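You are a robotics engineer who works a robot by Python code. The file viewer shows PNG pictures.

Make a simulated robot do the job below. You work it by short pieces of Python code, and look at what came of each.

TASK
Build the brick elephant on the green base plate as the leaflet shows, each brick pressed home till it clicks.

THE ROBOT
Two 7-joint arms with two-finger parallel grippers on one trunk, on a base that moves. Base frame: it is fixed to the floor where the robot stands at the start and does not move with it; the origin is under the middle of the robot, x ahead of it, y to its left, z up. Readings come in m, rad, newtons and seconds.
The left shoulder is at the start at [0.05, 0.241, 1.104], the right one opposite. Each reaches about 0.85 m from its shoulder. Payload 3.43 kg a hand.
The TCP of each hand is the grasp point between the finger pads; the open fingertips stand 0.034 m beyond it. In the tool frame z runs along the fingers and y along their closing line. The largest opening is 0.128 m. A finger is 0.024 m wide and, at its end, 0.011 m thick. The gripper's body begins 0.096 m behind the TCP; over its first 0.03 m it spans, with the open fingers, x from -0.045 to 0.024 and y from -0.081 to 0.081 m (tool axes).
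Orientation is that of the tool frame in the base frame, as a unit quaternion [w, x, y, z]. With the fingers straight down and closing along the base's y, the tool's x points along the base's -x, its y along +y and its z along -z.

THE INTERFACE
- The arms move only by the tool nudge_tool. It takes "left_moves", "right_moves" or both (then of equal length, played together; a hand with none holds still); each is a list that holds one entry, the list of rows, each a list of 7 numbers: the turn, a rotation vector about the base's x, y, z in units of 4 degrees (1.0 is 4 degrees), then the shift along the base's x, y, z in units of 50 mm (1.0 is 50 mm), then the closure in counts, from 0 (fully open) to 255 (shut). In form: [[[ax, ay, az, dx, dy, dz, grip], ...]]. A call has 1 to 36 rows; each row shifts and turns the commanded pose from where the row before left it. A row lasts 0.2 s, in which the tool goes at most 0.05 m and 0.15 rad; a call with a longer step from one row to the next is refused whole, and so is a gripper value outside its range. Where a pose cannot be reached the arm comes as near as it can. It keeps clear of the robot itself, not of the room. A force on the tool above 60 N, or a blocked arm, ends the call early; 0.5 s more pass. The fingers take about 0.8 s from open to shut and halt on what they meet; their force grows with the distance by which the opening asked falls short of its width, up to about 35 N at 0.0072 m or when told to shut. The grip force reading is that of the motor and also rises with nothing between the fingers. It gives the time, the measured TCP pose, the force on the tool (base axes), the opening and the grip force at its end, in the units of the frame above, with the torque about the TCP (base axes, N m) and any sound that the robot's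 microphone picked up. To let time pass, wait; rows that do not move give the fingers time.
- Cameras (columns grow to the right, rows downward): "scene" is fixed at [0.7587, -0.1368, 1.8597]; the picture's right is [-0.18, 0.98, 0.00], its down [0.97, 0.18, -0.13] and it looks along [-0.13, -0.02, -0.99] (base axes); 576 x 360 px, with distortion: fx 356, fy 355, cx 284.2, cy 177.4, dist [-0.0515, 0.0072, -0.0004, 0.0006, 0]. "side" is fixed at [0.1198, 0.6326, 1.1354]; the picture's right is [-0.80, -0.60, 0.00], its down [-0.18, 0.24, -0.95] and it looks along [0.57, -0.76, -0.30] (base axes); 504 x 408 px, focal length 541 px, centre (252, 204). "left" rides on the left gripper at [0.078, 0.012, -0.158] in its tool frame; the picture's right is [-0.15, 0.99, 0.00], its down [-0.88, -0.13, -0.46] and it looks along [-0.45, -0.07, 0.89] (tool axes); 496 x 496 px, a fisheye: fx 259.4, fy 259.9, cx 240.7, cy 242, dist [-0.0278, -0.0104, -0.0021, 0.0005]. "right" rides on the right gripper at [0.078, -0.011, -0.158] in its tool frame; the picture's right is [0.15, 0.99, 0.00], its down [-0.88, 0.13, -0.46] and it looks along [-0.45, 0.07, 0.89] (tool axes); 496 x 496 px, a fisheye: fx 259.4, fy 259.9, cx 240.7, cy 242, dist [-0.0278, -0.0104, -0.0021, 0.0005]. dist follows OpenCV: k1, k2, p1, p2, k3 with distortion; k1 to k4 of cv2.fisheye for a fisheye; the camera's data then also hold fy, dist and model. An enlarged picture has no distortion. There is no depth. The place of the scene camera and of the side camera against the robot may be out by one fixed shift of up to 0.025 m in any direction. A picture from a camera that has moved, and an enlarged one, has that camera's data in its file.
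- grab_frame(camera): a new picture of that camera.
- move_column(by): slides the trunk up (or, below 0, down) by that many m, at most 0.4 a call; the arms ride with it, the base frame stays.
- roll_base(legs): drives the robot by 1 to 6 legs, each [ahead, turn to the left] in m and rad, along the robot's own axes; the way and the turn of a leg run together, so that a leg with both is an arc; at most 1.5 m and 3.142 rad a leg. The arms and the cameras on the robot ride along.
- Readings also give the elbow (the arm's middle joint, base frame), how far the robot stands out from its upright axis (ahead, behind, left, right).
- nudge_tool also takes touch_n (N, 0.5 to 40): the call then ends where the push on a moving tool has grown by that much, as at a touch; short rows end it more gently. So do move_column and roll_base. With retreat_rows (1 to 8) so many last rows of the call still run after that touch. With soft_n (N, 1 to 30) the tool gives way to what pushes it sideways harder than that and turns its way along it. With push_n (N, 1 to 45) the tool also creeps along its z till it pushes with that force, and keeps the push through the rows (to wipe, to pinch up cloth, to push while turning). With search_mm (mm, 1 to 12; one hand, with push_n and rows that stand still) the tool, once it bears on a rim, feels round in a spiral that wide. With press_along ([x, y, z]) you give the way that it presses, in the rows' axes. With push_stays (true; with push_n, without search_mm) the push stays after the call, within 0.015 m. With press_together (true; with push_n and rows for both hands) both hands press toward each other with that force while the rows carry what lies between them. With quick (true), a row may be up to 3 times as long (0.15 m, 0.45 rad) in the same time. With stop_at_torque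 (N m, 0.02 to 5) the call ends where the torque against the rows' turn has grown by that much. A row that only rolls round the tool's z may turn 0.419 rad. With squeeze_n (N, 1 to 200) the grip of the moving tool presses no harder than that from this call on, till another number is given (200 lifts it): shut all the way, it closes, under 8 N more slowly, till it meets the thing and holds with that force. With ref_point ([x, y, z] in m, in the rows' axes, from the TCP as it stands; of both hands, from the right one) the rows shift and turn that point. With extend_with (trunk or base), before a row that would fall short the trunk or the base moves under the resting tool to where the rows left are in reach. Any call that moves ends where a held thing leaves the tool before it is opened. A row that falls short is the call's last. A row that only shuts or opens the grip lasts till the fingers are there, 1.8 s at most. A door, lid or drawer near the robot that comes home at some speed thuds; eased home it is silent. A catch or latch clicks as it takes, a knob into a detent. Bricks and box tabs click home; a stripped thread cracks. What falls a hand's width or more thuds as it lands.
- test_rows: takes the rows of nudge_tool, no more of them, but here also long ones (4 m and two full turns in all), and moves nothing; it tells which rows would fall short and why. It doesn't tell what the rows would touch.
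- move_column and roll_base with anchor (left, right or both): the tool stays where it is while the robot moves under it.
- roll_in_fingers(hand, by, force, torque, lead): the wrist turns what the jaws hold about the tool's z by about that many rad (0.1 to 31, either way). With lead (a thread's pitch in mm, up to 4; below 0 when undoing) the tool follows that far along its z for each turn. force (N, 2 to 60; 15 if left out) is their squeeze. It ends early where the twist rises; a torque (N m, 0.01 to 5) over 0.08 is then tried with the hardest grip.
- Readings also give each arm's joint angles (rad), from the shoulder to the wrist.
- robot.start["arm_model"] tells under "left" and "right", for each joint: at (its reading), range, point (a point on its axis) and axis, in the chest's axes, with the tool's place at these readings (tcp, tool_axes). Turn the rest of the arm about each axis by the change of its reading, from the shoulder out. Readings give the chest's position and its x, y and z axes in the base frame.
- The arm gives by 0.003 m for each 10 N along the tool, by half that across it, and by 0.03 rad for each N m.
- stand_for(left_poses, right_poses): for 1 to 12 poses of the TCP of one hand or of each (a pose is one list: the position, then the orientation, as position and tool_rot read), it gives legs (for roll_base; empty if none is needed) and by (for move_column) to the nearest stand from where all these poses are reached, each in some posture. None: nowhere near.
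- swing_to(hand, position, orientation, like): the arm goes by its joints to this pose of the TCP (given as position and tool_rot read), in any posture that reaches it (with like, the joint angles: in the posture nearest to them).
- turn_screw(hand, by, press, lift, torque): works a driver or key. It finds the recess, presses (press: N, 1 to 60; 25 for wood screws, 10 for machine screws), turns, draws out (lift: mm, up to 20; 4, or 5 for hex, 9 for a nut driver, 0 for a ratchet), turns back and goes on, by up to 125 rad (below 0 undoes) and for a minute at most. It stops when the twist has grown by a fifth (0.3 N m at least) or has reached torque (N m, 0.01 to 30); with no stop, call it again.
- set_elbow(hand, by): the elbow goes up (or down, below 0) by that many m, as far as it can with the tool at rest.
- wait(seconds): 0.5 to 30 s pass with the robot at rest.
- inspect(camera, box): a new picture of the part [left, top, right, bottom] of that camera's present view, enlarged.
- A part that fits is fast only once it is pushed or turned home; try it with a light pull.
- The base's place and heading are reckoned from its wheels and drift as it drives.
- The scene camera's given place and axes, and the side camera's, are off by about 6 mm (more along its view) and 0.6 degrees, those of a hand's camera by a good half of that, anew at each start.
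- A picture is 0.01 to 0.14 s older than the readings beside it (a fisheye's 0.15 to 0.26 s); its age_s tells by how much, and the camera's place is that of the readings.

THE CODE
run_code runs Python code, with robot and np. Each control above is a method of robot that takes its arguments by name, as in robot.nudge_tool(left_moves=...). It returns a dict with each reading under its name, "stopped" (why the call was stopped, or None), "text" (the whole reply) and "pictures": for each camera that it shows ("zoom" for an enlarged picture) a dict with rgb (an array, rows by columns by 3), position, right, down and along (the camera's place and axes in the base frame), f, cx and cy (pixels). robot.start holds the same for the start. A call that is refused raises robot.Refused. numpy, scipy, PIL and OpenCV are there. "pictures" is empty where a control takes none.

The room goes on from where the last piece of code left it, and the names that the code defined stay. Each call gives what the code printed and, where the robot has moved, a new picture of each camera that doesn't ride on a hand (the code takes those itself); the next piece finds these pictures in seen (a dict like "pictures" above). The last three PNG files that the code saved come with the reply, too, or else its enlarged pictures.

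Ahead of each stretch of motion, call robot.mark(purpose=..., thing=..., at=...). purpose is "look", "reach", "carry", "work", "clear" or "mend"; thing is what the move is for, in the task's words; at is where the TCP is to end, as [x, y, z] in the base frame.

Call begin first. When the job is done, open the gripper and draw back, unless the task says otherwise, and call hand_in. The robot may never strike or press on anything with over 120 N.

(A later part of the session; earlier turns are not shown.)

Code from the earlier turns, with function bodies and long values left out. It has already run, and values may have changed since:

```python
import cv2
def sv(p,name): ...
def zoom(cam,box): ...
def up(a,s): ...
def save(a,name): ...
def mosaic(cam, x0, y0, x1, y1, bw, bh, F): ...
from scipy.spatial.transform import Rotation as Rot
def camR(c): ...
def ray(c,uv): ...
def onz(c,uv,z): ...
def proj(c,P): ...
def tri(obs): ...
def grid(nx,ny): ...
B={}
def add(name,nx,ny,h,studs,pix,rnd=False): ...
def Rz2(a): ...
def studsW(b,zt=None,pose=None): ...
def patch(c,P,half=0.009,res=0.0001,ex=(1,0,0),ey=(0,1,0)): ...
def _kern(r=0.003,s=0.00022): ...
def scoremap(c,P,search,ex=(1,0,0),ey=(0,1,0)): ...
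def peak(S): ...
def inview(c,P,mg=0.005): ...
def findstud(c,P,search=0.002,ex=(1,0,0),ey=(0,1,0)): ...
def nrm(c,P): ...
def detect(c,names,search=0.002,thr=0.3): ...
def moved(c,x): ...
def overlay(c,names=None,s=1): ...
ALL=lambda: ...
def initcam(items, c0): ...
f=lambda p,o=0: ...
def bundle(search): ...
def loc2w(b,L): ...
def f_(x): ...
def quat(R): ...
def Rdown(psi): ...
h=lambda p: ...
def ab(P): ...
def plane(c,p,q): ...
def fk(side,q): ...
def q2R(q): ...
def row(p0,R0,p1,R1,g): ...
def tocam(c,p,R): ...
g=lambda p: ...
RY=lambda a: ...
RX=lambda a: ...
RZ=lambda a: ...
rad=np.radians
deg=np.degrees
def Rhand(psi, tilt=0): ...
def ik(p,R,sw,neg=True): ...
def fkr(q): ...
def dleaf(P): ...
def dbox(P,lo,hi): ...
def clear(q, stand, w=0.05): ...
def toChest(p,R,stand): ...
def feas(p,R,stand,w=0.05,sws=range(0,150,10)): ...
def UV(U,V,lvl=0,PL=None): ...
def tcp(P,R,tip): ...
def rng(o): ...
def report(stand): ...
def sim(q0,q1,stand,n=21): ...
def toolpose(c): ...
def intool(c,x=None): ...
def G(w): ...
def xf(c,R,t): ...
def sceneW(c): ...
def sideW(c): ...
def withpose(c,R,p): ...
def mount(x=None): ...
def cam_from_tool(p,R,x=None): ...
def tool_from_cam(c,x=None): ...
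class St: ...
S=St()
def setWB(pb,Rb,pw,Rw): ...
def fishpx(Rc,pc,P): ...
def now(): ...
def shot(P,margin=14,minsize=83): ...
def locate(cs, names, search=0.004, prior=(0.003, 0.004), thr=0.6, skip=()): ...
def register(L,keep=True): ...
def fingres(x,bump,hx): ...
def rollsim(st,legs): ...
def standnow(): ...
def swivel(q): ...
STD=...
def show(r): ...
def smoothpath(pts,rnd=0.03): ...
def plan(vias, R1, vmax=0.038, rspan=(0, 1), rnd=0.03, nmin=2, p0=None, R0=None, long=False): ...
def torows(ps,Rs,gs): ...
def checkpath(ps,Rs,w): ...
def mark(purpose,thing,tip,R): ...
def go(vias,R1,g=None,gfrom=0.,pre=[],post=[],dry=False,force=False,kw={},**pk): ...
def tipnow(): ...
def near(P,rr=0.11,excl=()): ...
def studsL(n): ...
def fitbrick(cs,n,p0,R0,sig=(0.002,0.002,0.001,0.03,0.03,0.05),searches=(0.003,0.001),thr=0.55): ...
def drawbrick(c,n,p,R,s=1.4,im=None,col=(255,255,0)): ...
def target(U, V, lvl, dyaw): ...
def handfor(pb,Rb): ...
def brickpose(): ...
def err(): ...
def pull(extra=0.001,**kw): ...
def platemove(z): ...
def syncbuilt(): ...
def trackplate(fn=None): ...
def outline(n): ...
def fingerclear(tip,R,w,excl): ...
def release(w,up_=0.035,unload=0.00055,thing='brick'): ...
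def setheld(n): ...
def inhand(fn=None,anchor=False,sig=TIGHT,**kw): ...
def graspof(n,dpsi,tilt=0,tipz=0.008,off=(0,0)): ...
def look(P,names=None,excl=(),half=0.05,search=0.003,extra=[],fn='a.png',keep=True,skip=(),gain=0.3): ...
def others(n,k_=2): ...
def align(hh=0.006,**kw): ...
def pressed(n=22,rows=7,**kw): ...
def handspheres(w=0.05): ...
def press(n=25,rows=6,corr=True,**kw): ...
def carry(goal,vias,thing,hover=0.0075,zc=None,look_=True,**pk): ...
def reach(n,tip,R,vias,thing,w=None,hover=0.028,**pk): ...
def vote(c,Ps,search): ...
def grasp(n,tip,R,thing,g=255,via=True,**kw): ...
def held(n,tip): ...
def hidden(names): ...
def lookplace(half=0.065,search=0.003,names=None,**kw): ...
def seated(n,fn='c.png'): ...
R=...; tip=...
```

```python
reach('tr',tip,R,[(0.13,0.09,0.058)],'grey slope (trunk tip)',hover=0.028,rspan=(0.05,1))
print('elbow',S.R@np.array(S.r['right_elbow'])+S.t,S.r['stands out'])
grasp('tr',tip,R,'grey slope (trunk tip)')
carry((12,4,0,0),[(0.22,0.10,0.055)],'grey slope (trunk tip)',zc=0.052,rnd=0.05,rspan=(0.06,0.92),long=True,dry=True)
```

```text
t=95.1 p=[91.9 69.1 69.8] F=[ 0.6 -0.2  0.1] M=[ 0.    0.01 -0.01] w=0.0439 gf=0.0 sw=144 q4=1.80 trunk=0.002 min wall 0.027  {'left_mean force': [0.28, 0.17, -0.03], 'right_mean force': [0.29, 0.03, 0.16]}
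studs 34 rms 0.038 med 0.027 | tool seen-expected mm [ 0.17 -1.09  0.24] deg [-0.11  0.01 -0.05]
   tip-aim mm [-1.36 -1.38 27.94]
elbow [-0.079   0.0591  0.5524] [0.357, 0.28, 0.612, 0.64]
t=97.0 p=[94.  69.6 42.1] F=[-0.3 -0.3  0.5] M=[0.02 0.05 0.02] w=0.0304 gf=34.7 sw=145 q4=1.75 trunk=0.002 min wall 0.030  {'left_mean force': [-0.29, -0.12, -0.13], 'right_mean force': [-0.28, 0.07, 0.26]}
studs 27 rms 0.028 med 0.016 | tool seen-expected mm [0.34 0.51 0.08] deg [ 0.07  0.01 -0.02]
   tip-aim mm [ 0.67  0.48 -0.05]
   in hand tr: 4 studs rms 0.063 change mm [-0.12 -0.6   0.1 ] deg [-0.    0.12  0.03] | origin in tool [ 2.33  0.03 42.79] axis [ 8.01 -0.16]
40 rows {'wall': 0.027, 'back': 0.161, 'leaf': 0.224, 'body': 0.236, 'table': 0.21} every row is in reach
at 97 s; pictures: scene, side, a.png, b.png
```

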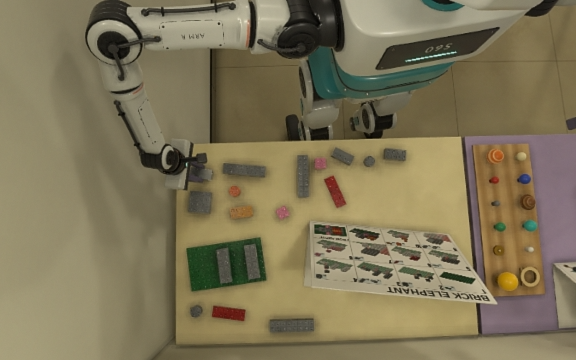

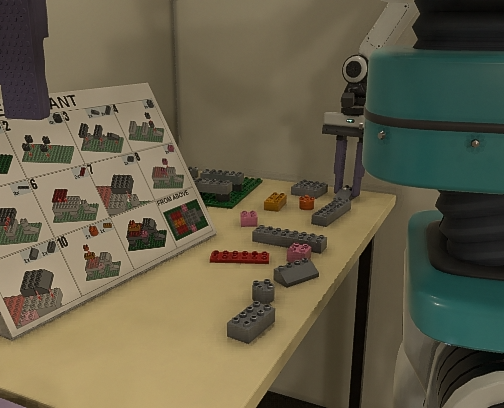

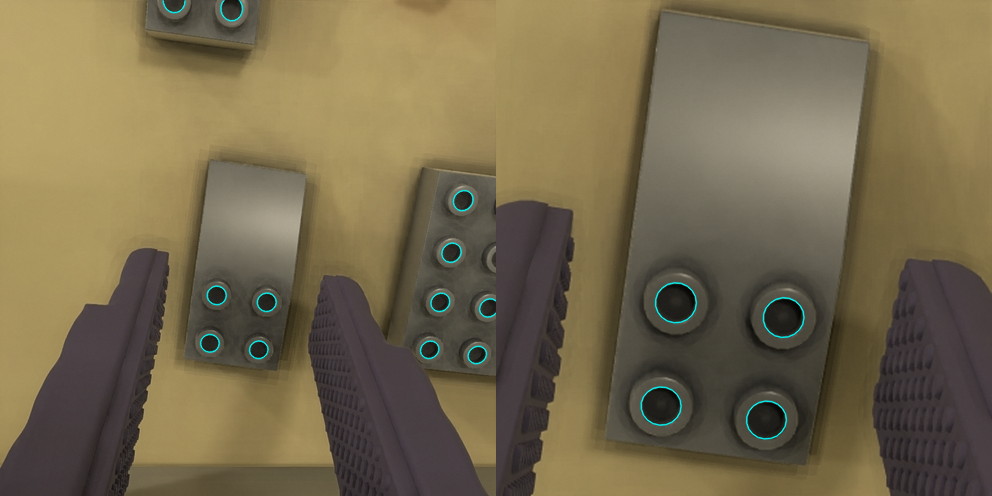

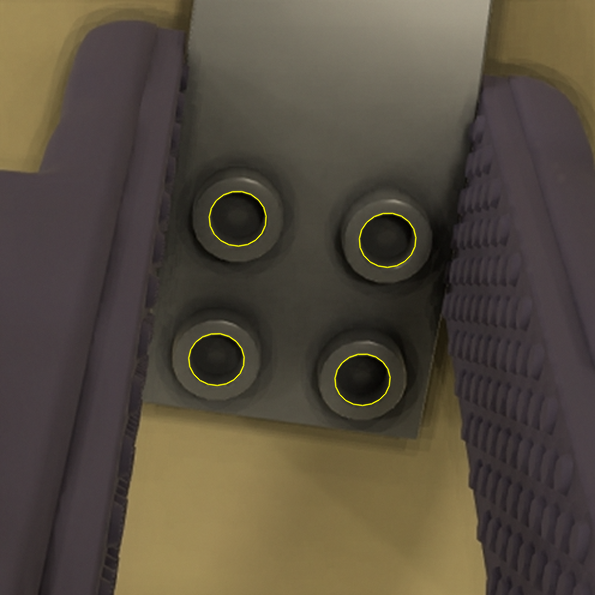

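```python
def trap(n,ramp):
    t=(np.arange(n)+0.5)/n; v=np.sin(np.pi/2*np.clip(np.minimum(t,1-t)/min(0.5,ramp/n),0,1)); return np.r_[0,np.cumsum(v)]/v.sum()
def plan(vias,R1,vmax=0.038,rspan=(0,1),rnd=0.03,nmin=2,p0=None,R0=None,long=False):
    p0=S.p if p0 is None else p0; R0=S.Rw if R0 is None else R0
    path,d=smoothpath([p0+0.034*R0[:,2]]+list(vias),rnd); rv=Rot.from_matrix(R1@R0.T).as_rotvec()
    ang=np.linalg.norm(rv); big=long or ang>1.0
    if big:  # yaw about the vertical plus a small change of lean
        Rr=R1@R0.T; y0=np.arctan2(R0[0,1],-R0[1,1]); y1=np.arctan2(R1[0,1],-R1[1,1]); dy=(y1-y0+np.pi)%(2*np.pi)-np.pi
        if long: dy-=np.sign(dy)*2*np.pi
        rest=Rot.from_matrix(R0.T@RZ(-dy)@R1).as_rotvec()
    for n in range(nmin,80):
        u=trap(n,3.5); tp=np.array([np.interp(u*d[-1],d,path[:,j]) for j in range(3)]).T
        i0=int(np.searchsorted(u,rspan[0]-1e-9)); i1=min(n,int(np.searchsorted(u,rspan[1]-1e-9)))
        if i1<=i0: continue
        x=np.r_[np.zeros(i0),trap(i1-i0,2),np.ones(n-i1)]
        Rs=[RZ(dy*xi)@R0@Rot.from_rotvec(rest*xi).as_matrix() if big else Rot.from_rotvec(rv*xi).as_matrix()@R0 for xi in x]
        ps=np.array([t_-0.034*R_[:,2] for t_,R_ in zip(tp,Rs)])
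        if np.linalg.norm(np.diff(ps,axis=0),axis=1).max()<=vmax and max(Rot.from_matrix(b_@a_.T).magnitude() for a_,b_ in zip(Rs,Rs[1:]))<=0.147: return ps,Rs,u
def jac(q):
    p,R,pts,axs=fk('right',q); return p,R,np.vstack([np.cross(axs,p-pts).T,axs.T])
def predict(ps,Rs,q=None,st=None):
    q=np.array(S.r['right_joint angles']) if q is None else q.copy(); st=standnow() if st is None else st; out=[]
    for i in range(1,len(ps)):
        for t in(0.25,0.5,0.75,1,1):
            pc,Rc=toChest(ps[i-1]+(ps[i]-ps[i-1])*t,Rot.from_rotvec(Rot.from_matrix(Rs[i]@Rs[i-1].T).as_rotvec()*t).as_matrix()@Rs[i-1],st)
            p,R,J=jac(q); e=np.r_[pc-p,Rot.from_matrix(Rc@R.T).as_rotvec()]; q=q+J.T@np.linalg.solve(J@J.T+1e-5*np.eye(6),e)
        out.append(q.copy())
    return np.array(out)
print(S.r['right_joint angles'])
S.goal=(12,4,0,0); pt,Rt=target(*S.goal); tp,R2=handfor(pt+[0,0,0.0075],Rt); t0=tipnow()
ps,Rs,u=plan([np.r_[t0[:2],0.052],np.r_[0.22,0.11,0.055],np.r_[tp[:2],0.052],tp],R2,0.045,(0.04,0.92),0.05,long=True)
Q=predict(ps,Rs); print(len(ps)); 
for q in Q[::3]: print(q.round(2),round(deg(swivel(q))),{k_:round(float(v),3) for k_,v in clear(q,standnow(),0.031).items()})
print(robot.test_rows(right_moves=[torows(ps,Rs,[255]*len(ps))])['text'])
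```

```text
[0.33, 1.836, -1.353, 1.754, 2.016, -0.546, 1.497]
32
[ 0.33  1.84 -1.35  1.76  2.02 -0.56  1.49] 144 {'wall': 0.03, 'back': 0.442, 'leaf': 0.33, 'body': 0.33, 'table': 0.236}
[ 0.36  1.91 -1.31  1.8   2.03 -0.63  1.45] 142 {'wall': 0.031, 'back': 0.437, 'leaf': 0.337, 'body': 0.329, 'table': 0.265}
[ 0.39  1.83 -1.17  1.74  1.92 -0.84  1.17] 132 {'wall': 0.034, 'back': 0.395, 'leaf': 0.311, 'body': 0.331, 'table': 0.278}
[ 0.43  1.7  -1.04  1.67  1.77 -1.04  0.87] 120 {'wall': 0.032, 'back': 0.359, 'leaf': 0.274, 'body': 0.341, 'table': 0.279}
[ 0.49  1.55 -0.94  1.58  1.62 -1.24  0.53] 108 {'wall': 0.036, 'back': 0.323, 'leaf': 0.248, 'body': 0.341, 'table': 0.28}
[ 0.58  1.4  -0.9   1.48  1.47 -1.39  0.14] 98 {'wall': 0.046, 'back': 0.286, 'leaf': 0.225, 'body': 0.334, 'table': 0.28}
[ 0.68  1.29 -0.9   1.37  1.35 -1.46 -0.3 ] 91 {'wall': 0.06, 'back': 0.255, 'leaf': 0.221, 'body': 0.325, 'table': 0.279}
[ 0.76  1.2  -0.93  1.27  1.26 -1.47 -0.76] 87 {'wall': 0.052, 'back': 0.218, 'leaf': 0.227, 'body': 0.316, 'table': 0.279}
[ 0.83  1.14 -0.96  1.15  1.2  -1.43 -1.23] 85 {'wall': 0.039, 'back': 0.189, 'leaf': 0.224, 'body': 0.308, 'table': 0.278}
[ 0.89  1.05 -0.98  0.98  1.17 -1.37 -1.64] 82 {'wall': 0.034, 'back': 0.164, 'leaf': 0.227, 'body': 0.298, 'table': 0.267}
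[ 0.88  1.01 -0.99  0.91  1.16 -1.32 -1.67] 82 {'wall': 0.033, 'back': 0.161, 'leaf': 0.224, 'body': 0.292, 'table': 0.248}
every row is in reach
at 97 s; pictures: scene, side
```

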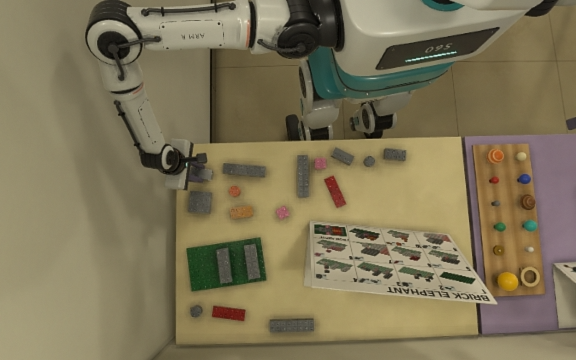

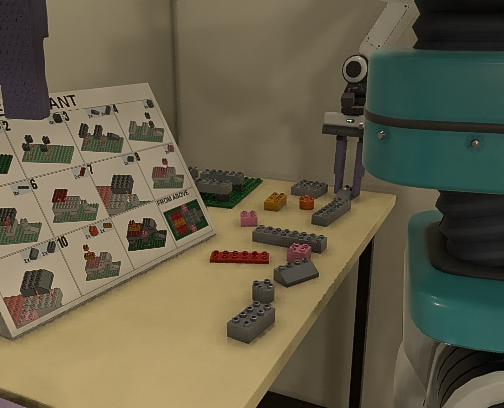

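```python
def checkpath(ps,Rs,w,pred=True):
    st=standnow(); cl={}
    Q=list(predict(ps,Rs)) if pred and len(ps)>1 else []
    if Q: S.swpred=round(deg(swivel(Q[-1])))
    for p,R in zip(ps,Rs):
        for s_ in(rad(60),rad(110)):
            q=ik(*toChest(p,R,st),s_)
            if q is None: cl['reach']=-1
            else: Q.append(q)
    for q in Q:
        for k_,v in clear(q,st,w).items(): cl[k_]=min(cl.get(k_,9),round(float(v),3))
    return cl
e,a=carry((12,4,0,0),[(0.22,0.11,0.055)],'grey slope (trunk tip)',zc=0.052,rnd=0.05,rspan=(0.04,0.92),long=True); print(S.swpred)
```

```text
t=103.9 p=[376.7  82.   57.1] F=[-0.4 -0.5  0.4] M=[-0.01  0.04  0.02] w=0.0304 gf=34.6 sw=81 q4=0.92 trunk=0.002 min wall 0.033  {'left_mean force': [-0.01, -0.41, 0.05], 'right_mean force': [0.41, -0.19, 0.19]}
studs 20 rms 0.068 med 0.027 | tool seen-expected mm [-0.36 -2.48 -0.44] deg [0.05 0.16 0.06]
   in hand tr: 4 studs rms 0.053 change mm [-0.23 -0.01 -0.01] deg [-0.01  0.03 -0.1 ] | origin in tool [ 2.08  0.07 42.77] axis [ 8.05 -0.16]
   brick-goal (u,v,z) mm [-0.36 -0.01  8.23] deg [ 0.03  0.11 -0.36]
82
at 104 s; pictures: scene, side, a.png
```

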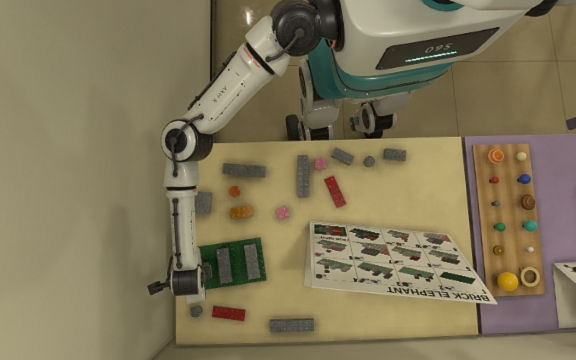

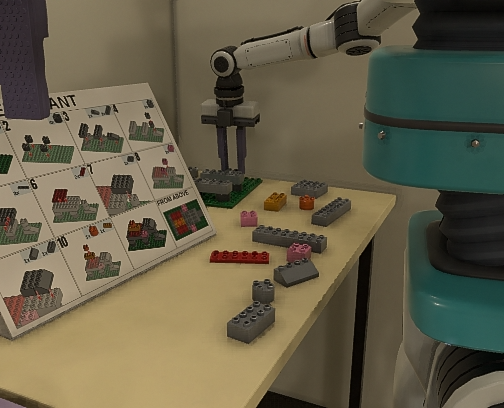

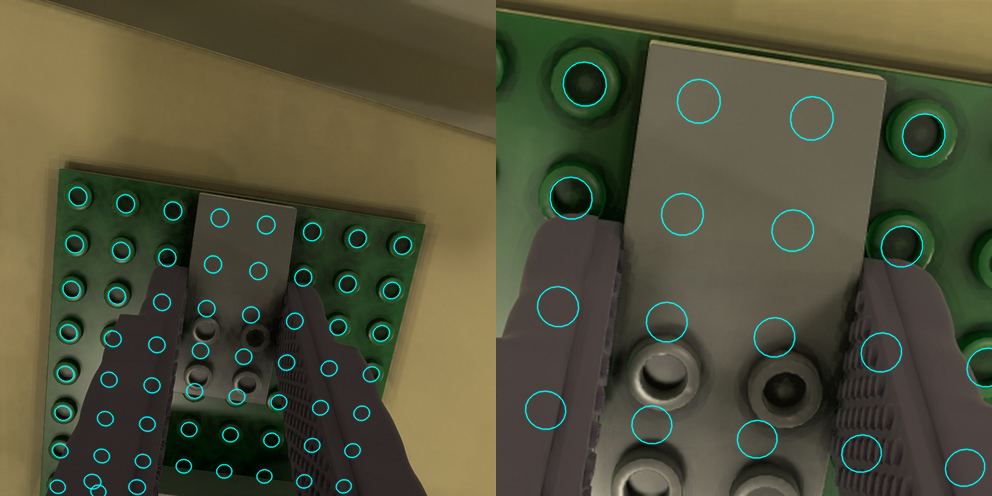

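```python
if pressed(28):
    release(0.044,0.045,thing='grey slope (trunk tip)'); seated('tr')
    for dp in(0,90):
        tip,R=graspof('g1',dp,0,0.005); print(fingerclear(tip,R,0.044,['g1']))
        reach('g1',tip,R,[(0.2,0.2,0.065),(0.1,0.5,0.045)],'grey round brick (trunk)',dry=True,hover=0.027,rnd=0.12); print(S.swpred)
```

```text
t=105.5 p=[376.5  79.4  48.6] F=[-5.3  1.9 28.3] M=[0.14 0.35 0.02] w=0.0304 gf=35.2 sw=80 q4=0.87 trunk=0.002 min wall 0.031  {'left_mean force': [-0.15, 0.21, 0.15], 'right_mean force': [-3.27, 0.08, 18.88], 'heard': 'click'}
studs 19 rms 0.047 med 0.018 | tool seen-expected mm [-0.2  -0.12 -0.09] deg [ 0.08  0.09 -0.05]
   in hand tr: 4 studs rms 0.055 change mm [-0.23 -0.02 -0.08] deg [-0.01  0.06 -0.08] | origin in tool [ 2.06  0.08 42.85] axis [ 8.07 -0.17]
   brick-goal (u,v,z) mm [-0.14 -0.02 -0.04] deg [ 0.04  0.13 -0.08]
t=107.6 p=[376.3  79.3  94.7] F=[-0.3 -0.3  0.3] M=[ 0.05 -0.   -0.01] w=0.0442 gf=0.0 sw=79 q4=1.01 trunk=0.0 min wall 0.032  
plate moved mm/deg [-0.05  2.22 -0.26] 22
studs 29 rms 0.056 med 0.030 | tool seen-expected mm [-0.3  -0.56 -5.69] deg [0.23 0.05 0.06]
   seated tr: 12 studs rms 0.045 off mm [-0.07 -0.05 -0.21] deg [-0.18 -0.01 -0.01]
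{'24': 13.2}
20 rows {'wall': 0.033, 'back': 0.161, 'leaf': 0.094, 'body': 0.023, 'table': 0.153} every row is in reach
41
{'sl': 12.1}
20 rows {'wall': 0.033, 'back': 0.161, 'leaf': 0.09, 'body': 0.056, 'table': 0.174} every row is in reach
49
at 108 s; pictures: scene, side, a.png, c.png
```

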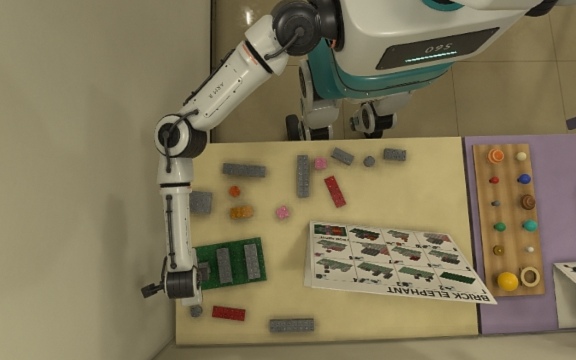

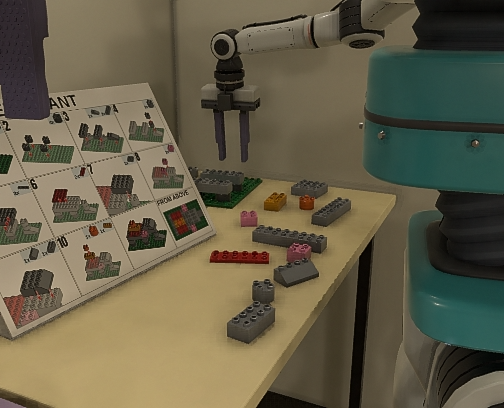

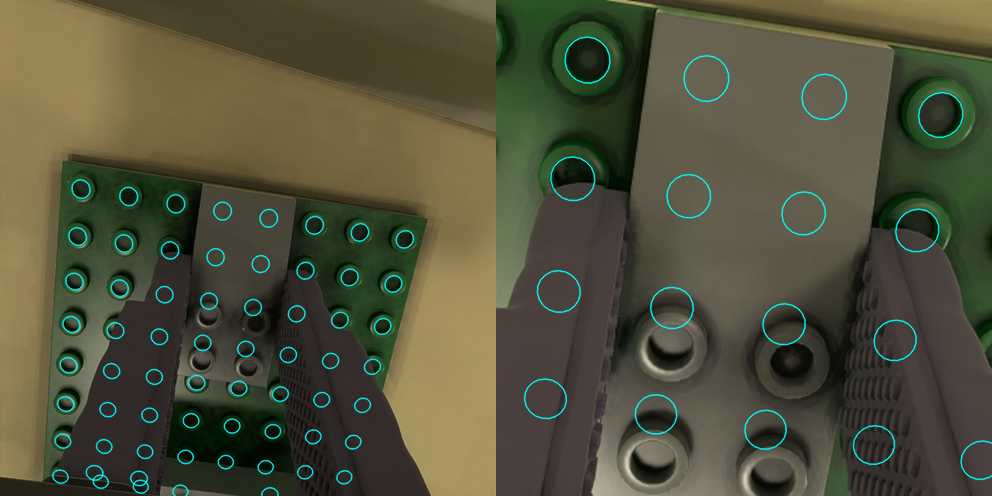

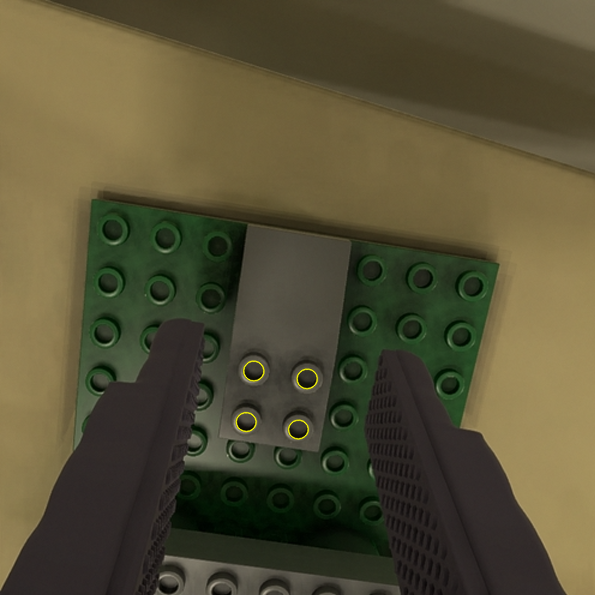

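```python
reach('g1',tip,R,[(0.2,0.2,0.065),(0.1,0.5,0.045)],'grey round brick (trunk)',hover=0.027,rnd=0.12)
grasp('g1',tip,R,'grey round brick (trunk)')
e,a=carry((11,4,1,0),[(0.14,0.40,0.052),(0.26,0.10,0.058)],'grey round brick (trunk)',zc=0.056,rnd=0.08,rspan=(0.06,0.92),lift=0.04); print(S.swpred)
```

```text
t=111.7 p=[ 72.3 590.5  63.7] F=[-1.3  0.2  0.7] M=[-0.01 -0.02 -0.02] w=0.0442 gf=0.1 sw=51 q4=2.10 trunk=0.0 min body 0.057  {'left_mean force': [-0.16, 0.48, -0.06], 'right_mean force': [-0.13, 0.29, 0.02]}
studs 19 rms 0.036 med 0.025 | tool seen-expected mm [-0.56 -0.24  1.05] deg [-0.04  0.03 -0.02]
   tip-aim mm [-0.81  0.16 25.79]
t=113.4 p=[ 72.4 590.1  38.3] F=[ 0.9 -0.2  0. ] M=[-0.03  0.03  0.03] w=0.0302 gf=35.3 sw=52 q4=2.05 trunk=0.006 min body 0.066  {'left_mean force': [-0.03, -0.45, -0.21], 'right_mean force': [-0.26, 0.18, -0.09]}
studs 9 rms 0.018 med 0.013 | tool seen-expected mm [1.28 0.12 0.03] deg [0.04 0.04 0.13]
   tip-aim mm [ 0.88  0.16 -0.63]
   in hand g1: 4 studs rms 0.035 change mm [ 0.9   0.22 -0.03] deg [ 0.11 -0.03  0.43] | origin in tool [-0.72 -0.17 38.41] axis [-0.09  0.3 ]
t=118.5 p=[375.8  86.5  72.5] F=[0.4 0.2 0.8] M=[-0.01 -0.01  0.03] w=0.0302 gf=35.4 sw=76 q4=0.85 trunk=0.006 min wall 0.053  {'left_mean force': [-0.02, 0.3, -0.22], 'right_mean force': [0.13, -0.21, -0.22]}
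studs 40 rms 0.051 med 0.032 | tool seen-expected mm [-0.95 -0.17  0.12] deg [-0.08 -0.14 -0.05]
   in hand g1: 4 studs rms 0.083 change mm [-0.09 -0.07 -0.01] deg [ 0.1  -0.01 -0.01] | origin in tool [-0.68 -0.08 38.42] axis [0.01 0.3 ]
   brick-goal (u,v,z) mm [ 1.16 -0.02  8.64] deg [ 0.09 -0.38 -0.02]
74
at 119 s; pictures: scene, side, b.png, a.png
```

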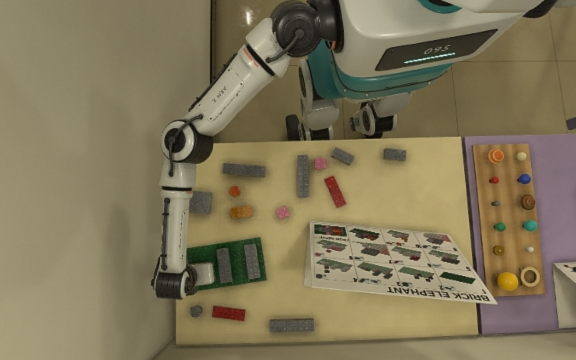

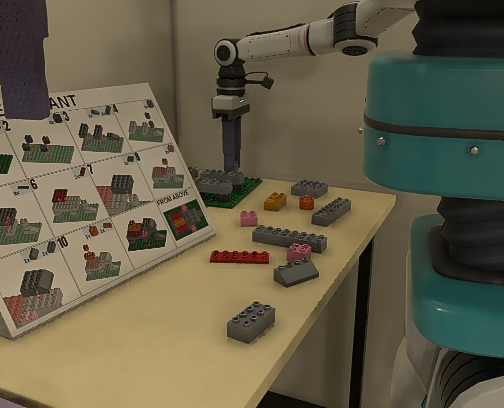

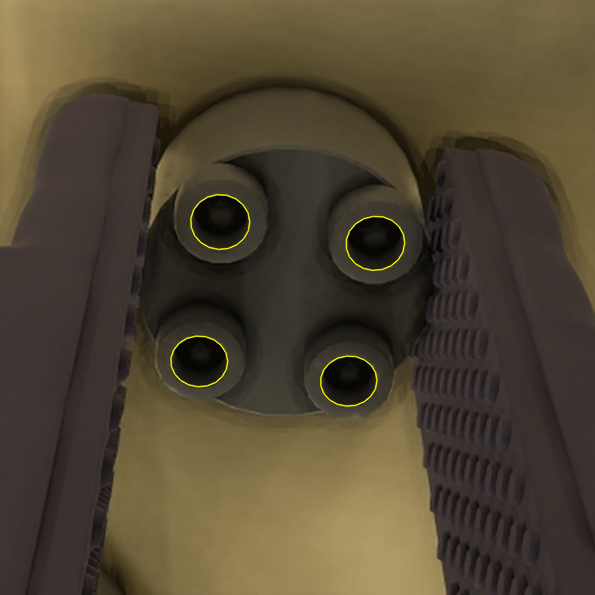

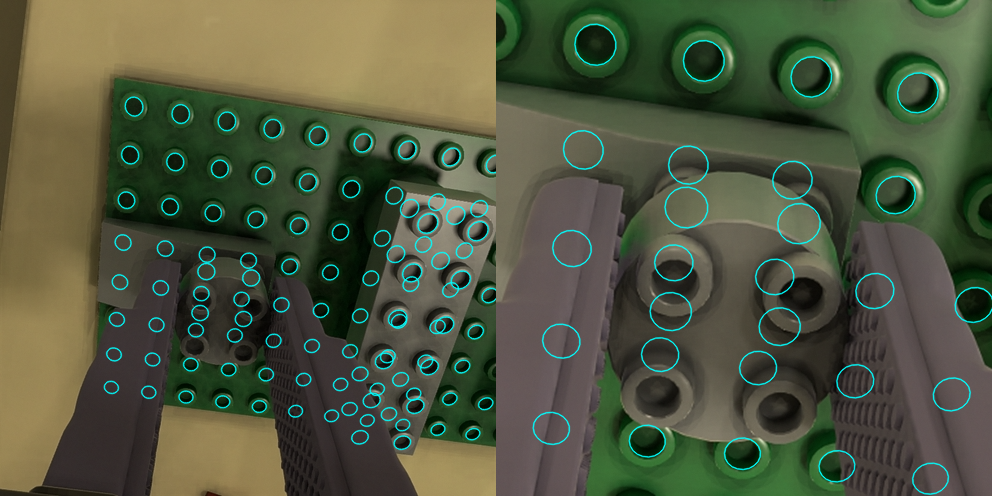

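```python
if pressed(20):
    release(0.044,0.037,thing='grey round brick (trunk)'); seated('g1',None)
st=standnow(); print(st)
sc=sideW(seen['side']) if False else None
z=sideW(zoom('side',[340,180,504,408])); save(up(z['rgb'],1.5),'c.png')
# robot's front at table height: draw planes x=0.0,0.05,0.10 on its left flank and middle
im=up(z['rgb'],1.5).copy()
for y,col in((0.19,(255,0,0)),(0.0,(0,255,255))):
    for x in(0,0.05,0.1):
        P=np.array([[x,y,zz] for zz in(-0.04,0,0.04,0.08,0.12)])@RZ(st[2]).T+[st[0],st[1],0]
        uv=proj(z,P)*1.5; cv2.polylines(im,[uv.astype(np.int32)],False,col,1); cv2.circle(im,tuple(int(v) for v in uv[1]),4,col,1)
save(im,'c.png')
for d in(0.06,0.075):
    s2=(st[0]+d*np.cos(st[2]),st[1]+d*np.sin(st[2]),st[2],st[3]); o=[]
    for n_,dp,tl,w in(('g2',-90,15,0.044),('g2',-90,12,0.044),('a8',-180,0,0.044),('a8',-90,0,0.128),('b8',0,-12,0.044),('c8',-90,12,0.128),('r2',-90,0,0.11),('r2',-90,4,0.11),('r1',-90,0,0.11),('r1',90,0,0.11),('44',-90,0,0.08),('p2',-90,0,0.044)):
        tip,R=graspof(n_,dp,tl,0.007); p=tip-0.034*R[:,2]; q=ik(*toChest(p,R,s2),1.3)
        o.append(f'{n_},{dp},{tl}:'+rng(feas(p,R,s2,w))+'/'+rng(feas(p+[0,0,0.035],R,s2,w))+(f'({q[3]:.2f})' if q is not None else ''))
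    print(d,'  '.join(o))
```

```text
t=120.1 p=[373.9  86.5  64.5] F=[-4.2  0.6 20.9] M=[-0.07  0.17  0.03] w=0.0302 gf=34.5 sw=76 q4=0.81 trunk=0.006 min wall 0.054  {'left_mean force': [0.08, 0.13, 0.24], 'right_mean force': [-2.45, -0.35, 14.76], 'heard': 'click'}
studs 42 rms 0.063 med 0.037 | tool seen-expected mm [ 0.88  0.75 -0.32] deg [-0.13  0.    0.14]
   in hand g1: 4 studs rms 0.077 change mm [-0.11 -0.04 -0.08] deg [ 0.19 -0.01 -0.01] | origin in tool [-0.76 -0.07 38.49] axis [0.1  0.31]
   brick-goal (u,v,z) mm [-0.07  0.21  0.12] deg [0.38 0.06 0.05]
t=122.1 p=[374.7  88.  101.5] F=[ 0.1 -0.5  0.2] M=[ 0.    0.   -0.03] w=0.0445 gf=0.1 sw=75 q4=0.93 trunk=0.006 min wall 0.054  
plate moved mm/deg [-0.01  2.24 -0.28] 21
studs 52 rms 0.073 med 0.039 | tool seen-expected mm [-0.36 -0.49 -1.76] deg [-0.08 -0.09 -0.03]
   seated g1: 12 studs rms 0.031 off mm [-0.04 -0.01  0.26] deg [0.27 0.12 0.21]
(np.float64(-0.1949783768430436), np.float64(0.586644097351445), np.float64(0.1675462324810935), np.float64(0.46362840123722315))
0.06 g2,-90,15:--/0-140(0.36)  g2,-90,12:--/0-140  a8,-180,0:30-80/50-80(2.33)  a8,-90,0:30-80/50-80(2.33)  b8,0,-12:50-120/60-110(2.29)  c8,-90,12:20-140/10-130(0.85)  r2,-90,0:--/--  r2,-90,4:--/0-140(0.40)  r1,-90,0:30-90/50-90(2.24)  r1,90,0:30-120/50-120(2.24)  44,-90,0:30-90/40-90(1.78)  p2,-90,0:30-120/50-110(2.14)
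0.075 g2,-90,15:0-140/0-140(0.56)  g2,-90,12:0-140/0-140(0.42)  a8,-180,0:30-80/50-70(2.35)  a8,-90,0:30-80/50-70(2.35)  b8,0,-12:50-110/60-110(2.33)  c8,-90,12:20-140/10-130(0.97)  r2,-90,0:--/0-140(0.21)  r2,-90,4:0-140/0-140(0.61)  r1,-90,0:30-80/50-80(2.28)  r1,90,0:30-120/50-120(2.28)  44,-90,0:30-90/40-90(1.81)  p2,-90,0:30-110/50-110(2.18)
at 122 s; pictures: scene, side, a.png, c.png
```

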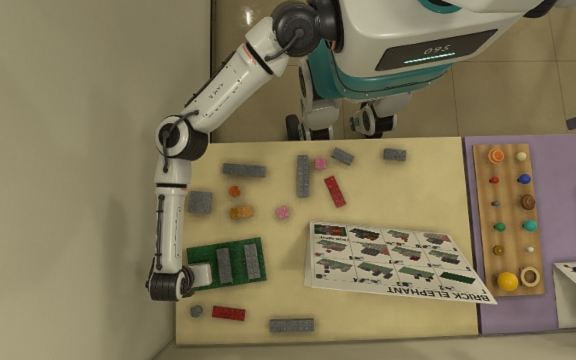

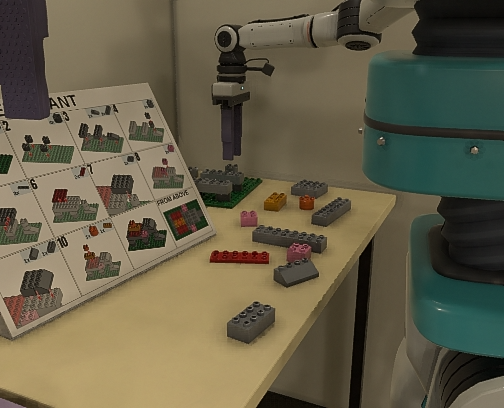

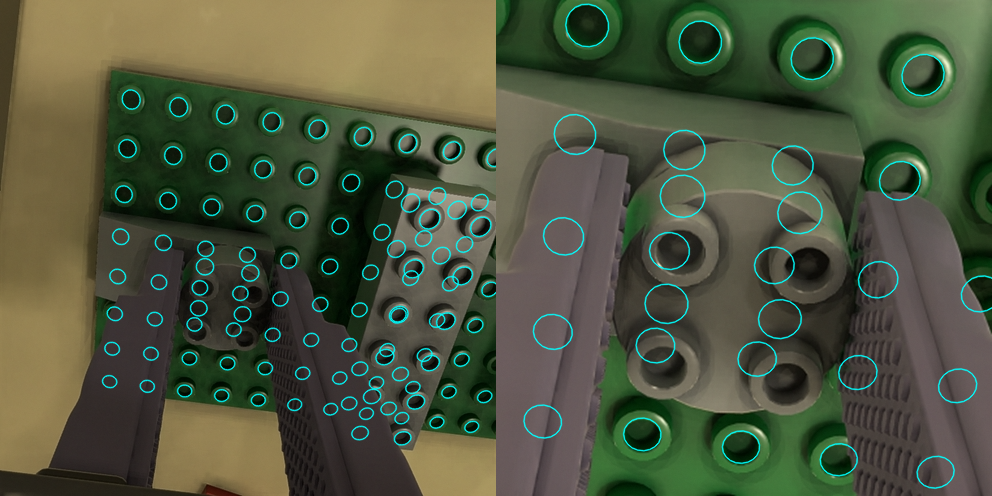

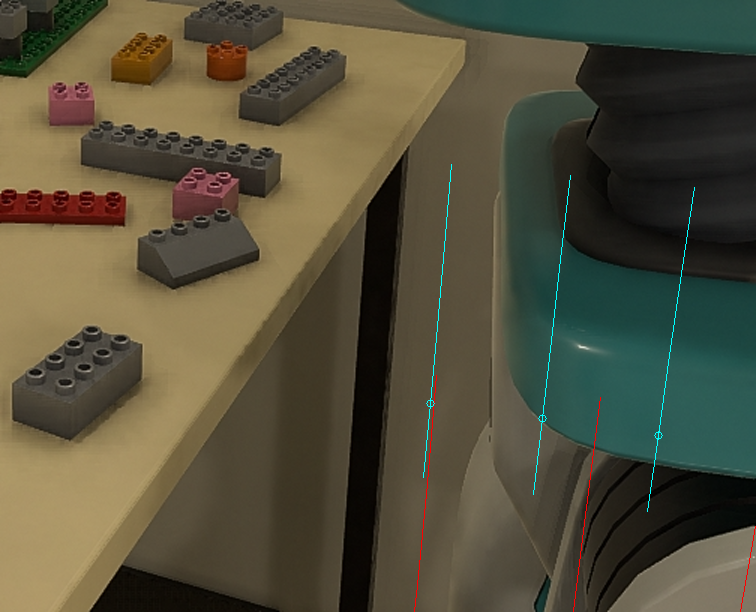

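```python
tip,R=graspof('g2',-90,15,0.007)
mark('reach','second grey round brick (trunk)',tip+[0,0,0.028],R)
r=robot.roll_base(legs=[[0.075,0.0]]); S.epoch=2; show(r); print(standnow(),r['robot x, y, heading'])
print(fingerclear(tip,R,0.044,['g2']))
reach('g2',tip,R,[],'second grey round brick (trunk)',dry=True); print(S.swpred,checkpath([tip-0.034*R[:,2]],[R],0.044))
```

```text
t=125.8 p=[429.6  96.6 101. ] F=[-0.4 -0.8  0. ] M=[-0.04  0.01  0.01] w=0.0445 gf=0.0 sw=75 q4=0.92 trunk=0.006 min wall 0.064 STOP stopped in leg 1: the robot was blocked (the scanner: something stands in the base's way); the commanded pose is now the measured one {'stops so far': 1, 'stopped in leg 1': "the robot was blocked (the scanner: something stands in the base's way); the commanded pose is now the measured one"}
(np.float64(-0.14054234286668688), np.float64(0.5956161765377284), np.float64(0.1695462324810935), np.float64(0.4622284012372231)) [0.3085, 0.0388, 0.383]
{'r2': 9.1}
5 rows {'wall': 0.022, 'back': 0.088, 'leaf': 0.221, 'body': 0.277, 'table': 0.254} every row is in reach
67 {'wall': 0.022, 'back': 0.088, 'leaf': 0.234, 'body': 0.267, 'table': 0.226}
at 126 s; pictures: scene, side
```

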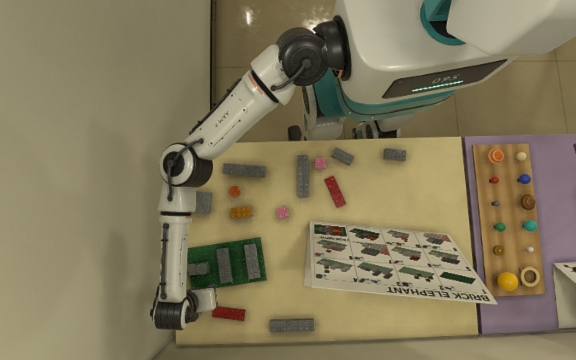

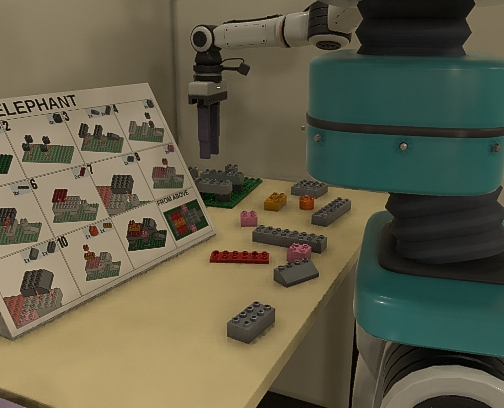

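```python
tip,R=graspof('g2',-118,15,0.007); print(fingerclear(tip,R,0.042,['g2']),ik(*toChest(tip-0.034*R[:,2],R,standnow()),1.2))
reach('g2',tip,R,[],'second grey round brick (trunk)',w=0.042)
grasp('g2',tip,R,'second grey round brick (trunk)')
e,a=carry((11,4,2,np.pi),[],'second grey round brick (trunk)',zc=0.075,rnd=0.04,lift=0.06)
```

```text
{'r2': 11.7} [ 0.8754  0.8725 -0.7431  0.5964  1.1052 -1.0982  0.0629]
t=127.5 p=[492.9  64.7  68.5] F=[-0.1  0.2  0.1] M=[ 0.02  0.06 -0.02] w=0.0421 gf=0.0 sw=71 q4=0.73 trunk=0.006 min wall 0.039  {'left_mean force': [0.07, 0.06, -0.29], 'right_mean force': [0.15, 0.3, 0.18], 'stops so far': 1}
studs 24 rms 0.028 med 0.020 | tool seen-expected mm [ 0.44 -0.16 -0.18] deg [-0.03  0.11  0.07]
   tip-aim mm [ 0.06 -0.44 28.48]
t=129.2 p=[493.7  66.6  40.6] F=[ 0.1 -0.2  0.2] M=[-0.03  0.01 -0.04] w=0.0304 gf=35.5 sw=70 q4=0.62 trunk=0.006 min wall 0.041  {'left_mean force': [-0.12, 0.05, 0.09], 'right_mean force': [-0.17, 0.47, 0.12], 'stops so far': 1}
studs 26 rms 0.028 med 0.016 | tool seen-expected mm [ 0.35 -0.68 -0.36] deg [-0.08  0.12 -0.05]
   tip-aim mm [0.7  0.88 0.43]
   in hand g2: 4 studs rms 0.069 change mm [ 0.84 -0.59 -0.03] deg [-0.04  0.    0.11] | origin in tool [ 3.76  0.01 40.71] axis [-14.92  -0.24]
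t=131.3 p=[369.5  90.   91.4] F=[-0.2  0.6  0.1] M=[-0.03  0.01 -0.01] w=0.0304 gf=34.5 sw=101 q4=1.55 trunk=0.006 min wall 0.049  {'left_mean force': [0.2, 0.12, 0.12], 'right_mean force': [-0.34, 0.28, -0.32], 'stops so far': 1}
studs 40 rms 0.050 med 0.030 | tool seen-expected mm [0.1  1.2  0.99] deg [-0.19 -0.03 -0.07]
   in hand g2: 4 studs rms 0.110 change mm [-0.04 -0.11 -0.03] deg [-0.03  0.03 -0.08] | origin in tool [ 3.64  0.02 40.77] axis [-14.88  -0.22]
   brick-goal (u,v,z) mm [-1.04  0.78  7.27] deg [ 0.21 -0.04  0.07]
at 131 s; pictures: scene, side, b.png, a.png
```

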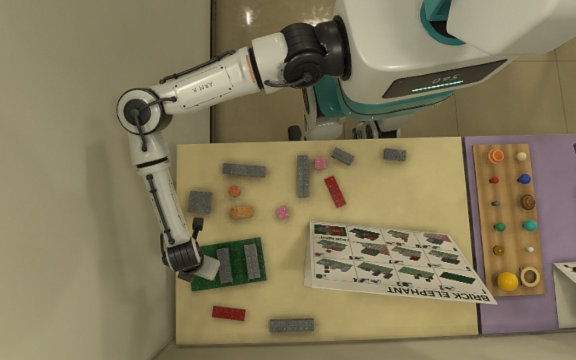

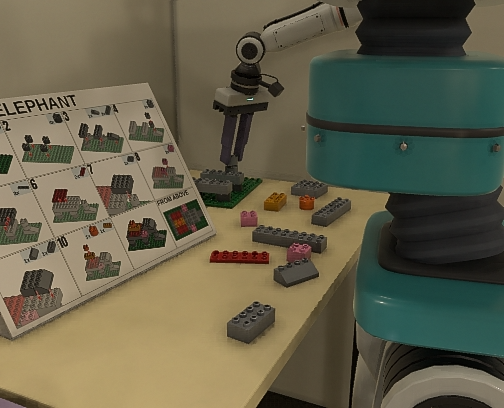

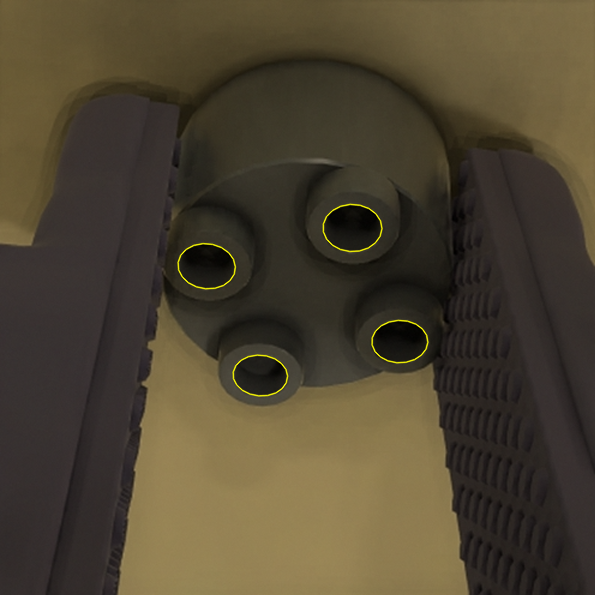

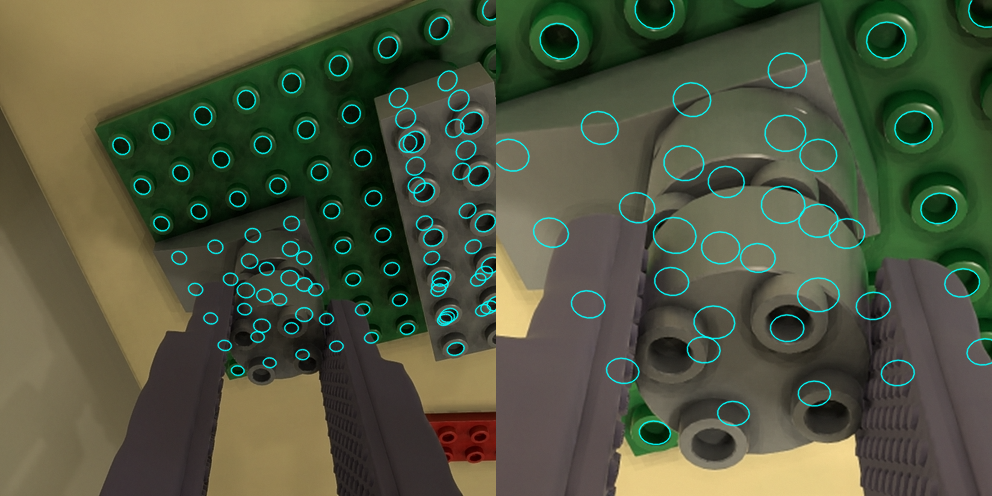

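```python
STD.add('stops so far'); STD.add('left_mean force')
def press(n=25,rows=6,corr=True,ff=0.00004,**kw):
    pb,Rb=brickpose(); pt,Rt=target(*S.goal); tip,R=handfor(pt+[0,0,pb[2]-pt[2]],Rt); p1=tip-0.034*R[:,2]
    mark('work','press the brick home',handfor(pt,Rt)[0],R)
    rr=(torows([S.p,p1],[S.Rw,R],[S.g]) if corr else [[0]*6+[S.g]])+[[0]*6+[S.g] for i in range(rows-1)]
    S.ff=np.array([-1,0,0])*ff*n
    for i in(2,3,4): rr[i][3:6]=[float(v) for v in S.R.T@S.ff/3/0.05]
    r=robot.nudge_tool(right_moves=[rr],push_n=n,press_along=[0,0,-1],**kw); show(r); return r
def release(w,up_=0.035,unload=0.00052,thing='brick',done=True):
    n=S.held; F=S.R@np.array(S.r['right_ft_force']); d=np.array([0,0,max(F[2]-1,0)*unload])-S.ff
    g=G(w); m=max(3,int(np.ceil(up_/0.014))); sv_=np.sin(np.pi*(np.arange(m)+0.5)/m); sv_/=sv_.sum()
    rows=([[0,0,0]+[float(v) for v in S.R.T@d/0.05*f_]+[S.g] for f_ in(0.6,0.4)] if d[2]>0.0005 else [])+[[0]*6+[g]]+[[0,0,0,0,0,float(up_*f_/0.05),g] for f_ in sv_]
    mark('clear',thing,tipnow()+[0,0,up_],S.Rw)
    r=robot.nudge_tool(right_moves=[rows]); S.g=g; show(r)
    S.at[n]=S.goal; S.built.append(n); S.loose.remove(n); S.held=None; trackplate(); syncbuilt()
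if pressed(20):
    release(0.044,0.035,thing='second grey round brick (trunk)'); seated('g2')
    for n_,dp,tl,w,off in(('a8',-180,0,0.044,(0.008,0)),('a8',0,0,0.044,(0.008,0)),('b8',0,-10,0.044,(0.008,0)),('b8',0,0,0.044,(0.008,0))):
        tip,R=graspof(n_,dp,tl,0.005,off); print(n_,dp,tl,fingerclear(tip,R,w,[n_]))
        reach(n_,tip,R,[(0.25,0.15,0.085)],'grey 2x8 brick',dry=True,hover=0.028); print(S.swpred)
```

```text
t=132.9 p=[367.9  88.9  85.2] F=[-3.5  1.6 20.7] M=[ 0.04  0.19 -0.02] w=0.0304 gf=35.5 sw=102 q4=1.53 trunk=0.006 min wall 0.052  {'right_mean force': [-2.79, 0.4, 19.3], 'heard': 'click'}
studs 37 rms 0.051 med 0.030 | tool seen-expected mm [ 1.16  1.44 -0.23] deg [-0.27  0.05  0.09]
   in hand g2: 4 studs rms 0.091 change mm [-0.2  -0.5  -0.46] deg [-0.01  0.03 -0.13] | origin in tool [ 3.35  0.06 41.3 ] axis [-14.9   -0.21]
   brick-goal (u,v,z) mm [ 0.11  0.82 -0.54] deg [ 0.5  -0.28  0.18]
t=134.7 p=[367.5  88.8 118.6] F=[ 0.5 -0.1 -0.5] M=[ 0.02 -0.01  0.01] w=0.0443 gf=0.1 sw=101 q4=1.59 trunk=0.006 min wall 0.047  
plate moved mm/deg [-0.06  1.52 -0.46] 21
studs 53 rms 0.054 med 0.035 | tool seen-expected mm [ 1.27  0.83 -1.95] deg [-0.23 -0.07 -0.06]
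   seated g2: 12 studs rms 0.034 off mm [ 0.11 -0.4  -0.14] deg [0.06 0.25 0.16]
a8 -180 0 {}
14 rows {'wall': 0.036, 'back': 0.21, 'leaf': 0.18, 'body': 0.157, 'table': 0.208} every row is in reach
140
a8 0 0 {}
17 rows {'wall': 0.037, 'back': 0.21, 'leaf': 0.208, 'body': 0.185, 'table': 0.208} every row is in reach
143
b8 0 -10 {}
15 rows {'wall': 0.039, 'back': 0.21, 'leaf': 0.102, 'body': 0.083, 'table': 0.206} every row is in reach
78
b8 0 0 {}
15 rows {'wall': 0.037, 'back': 0.21, 'leaf': 0.102, 'body': 0.069, 'table': 0.212} every row is in reach
80
at 135 s; pictures: scene, side, a.png, c.png
```

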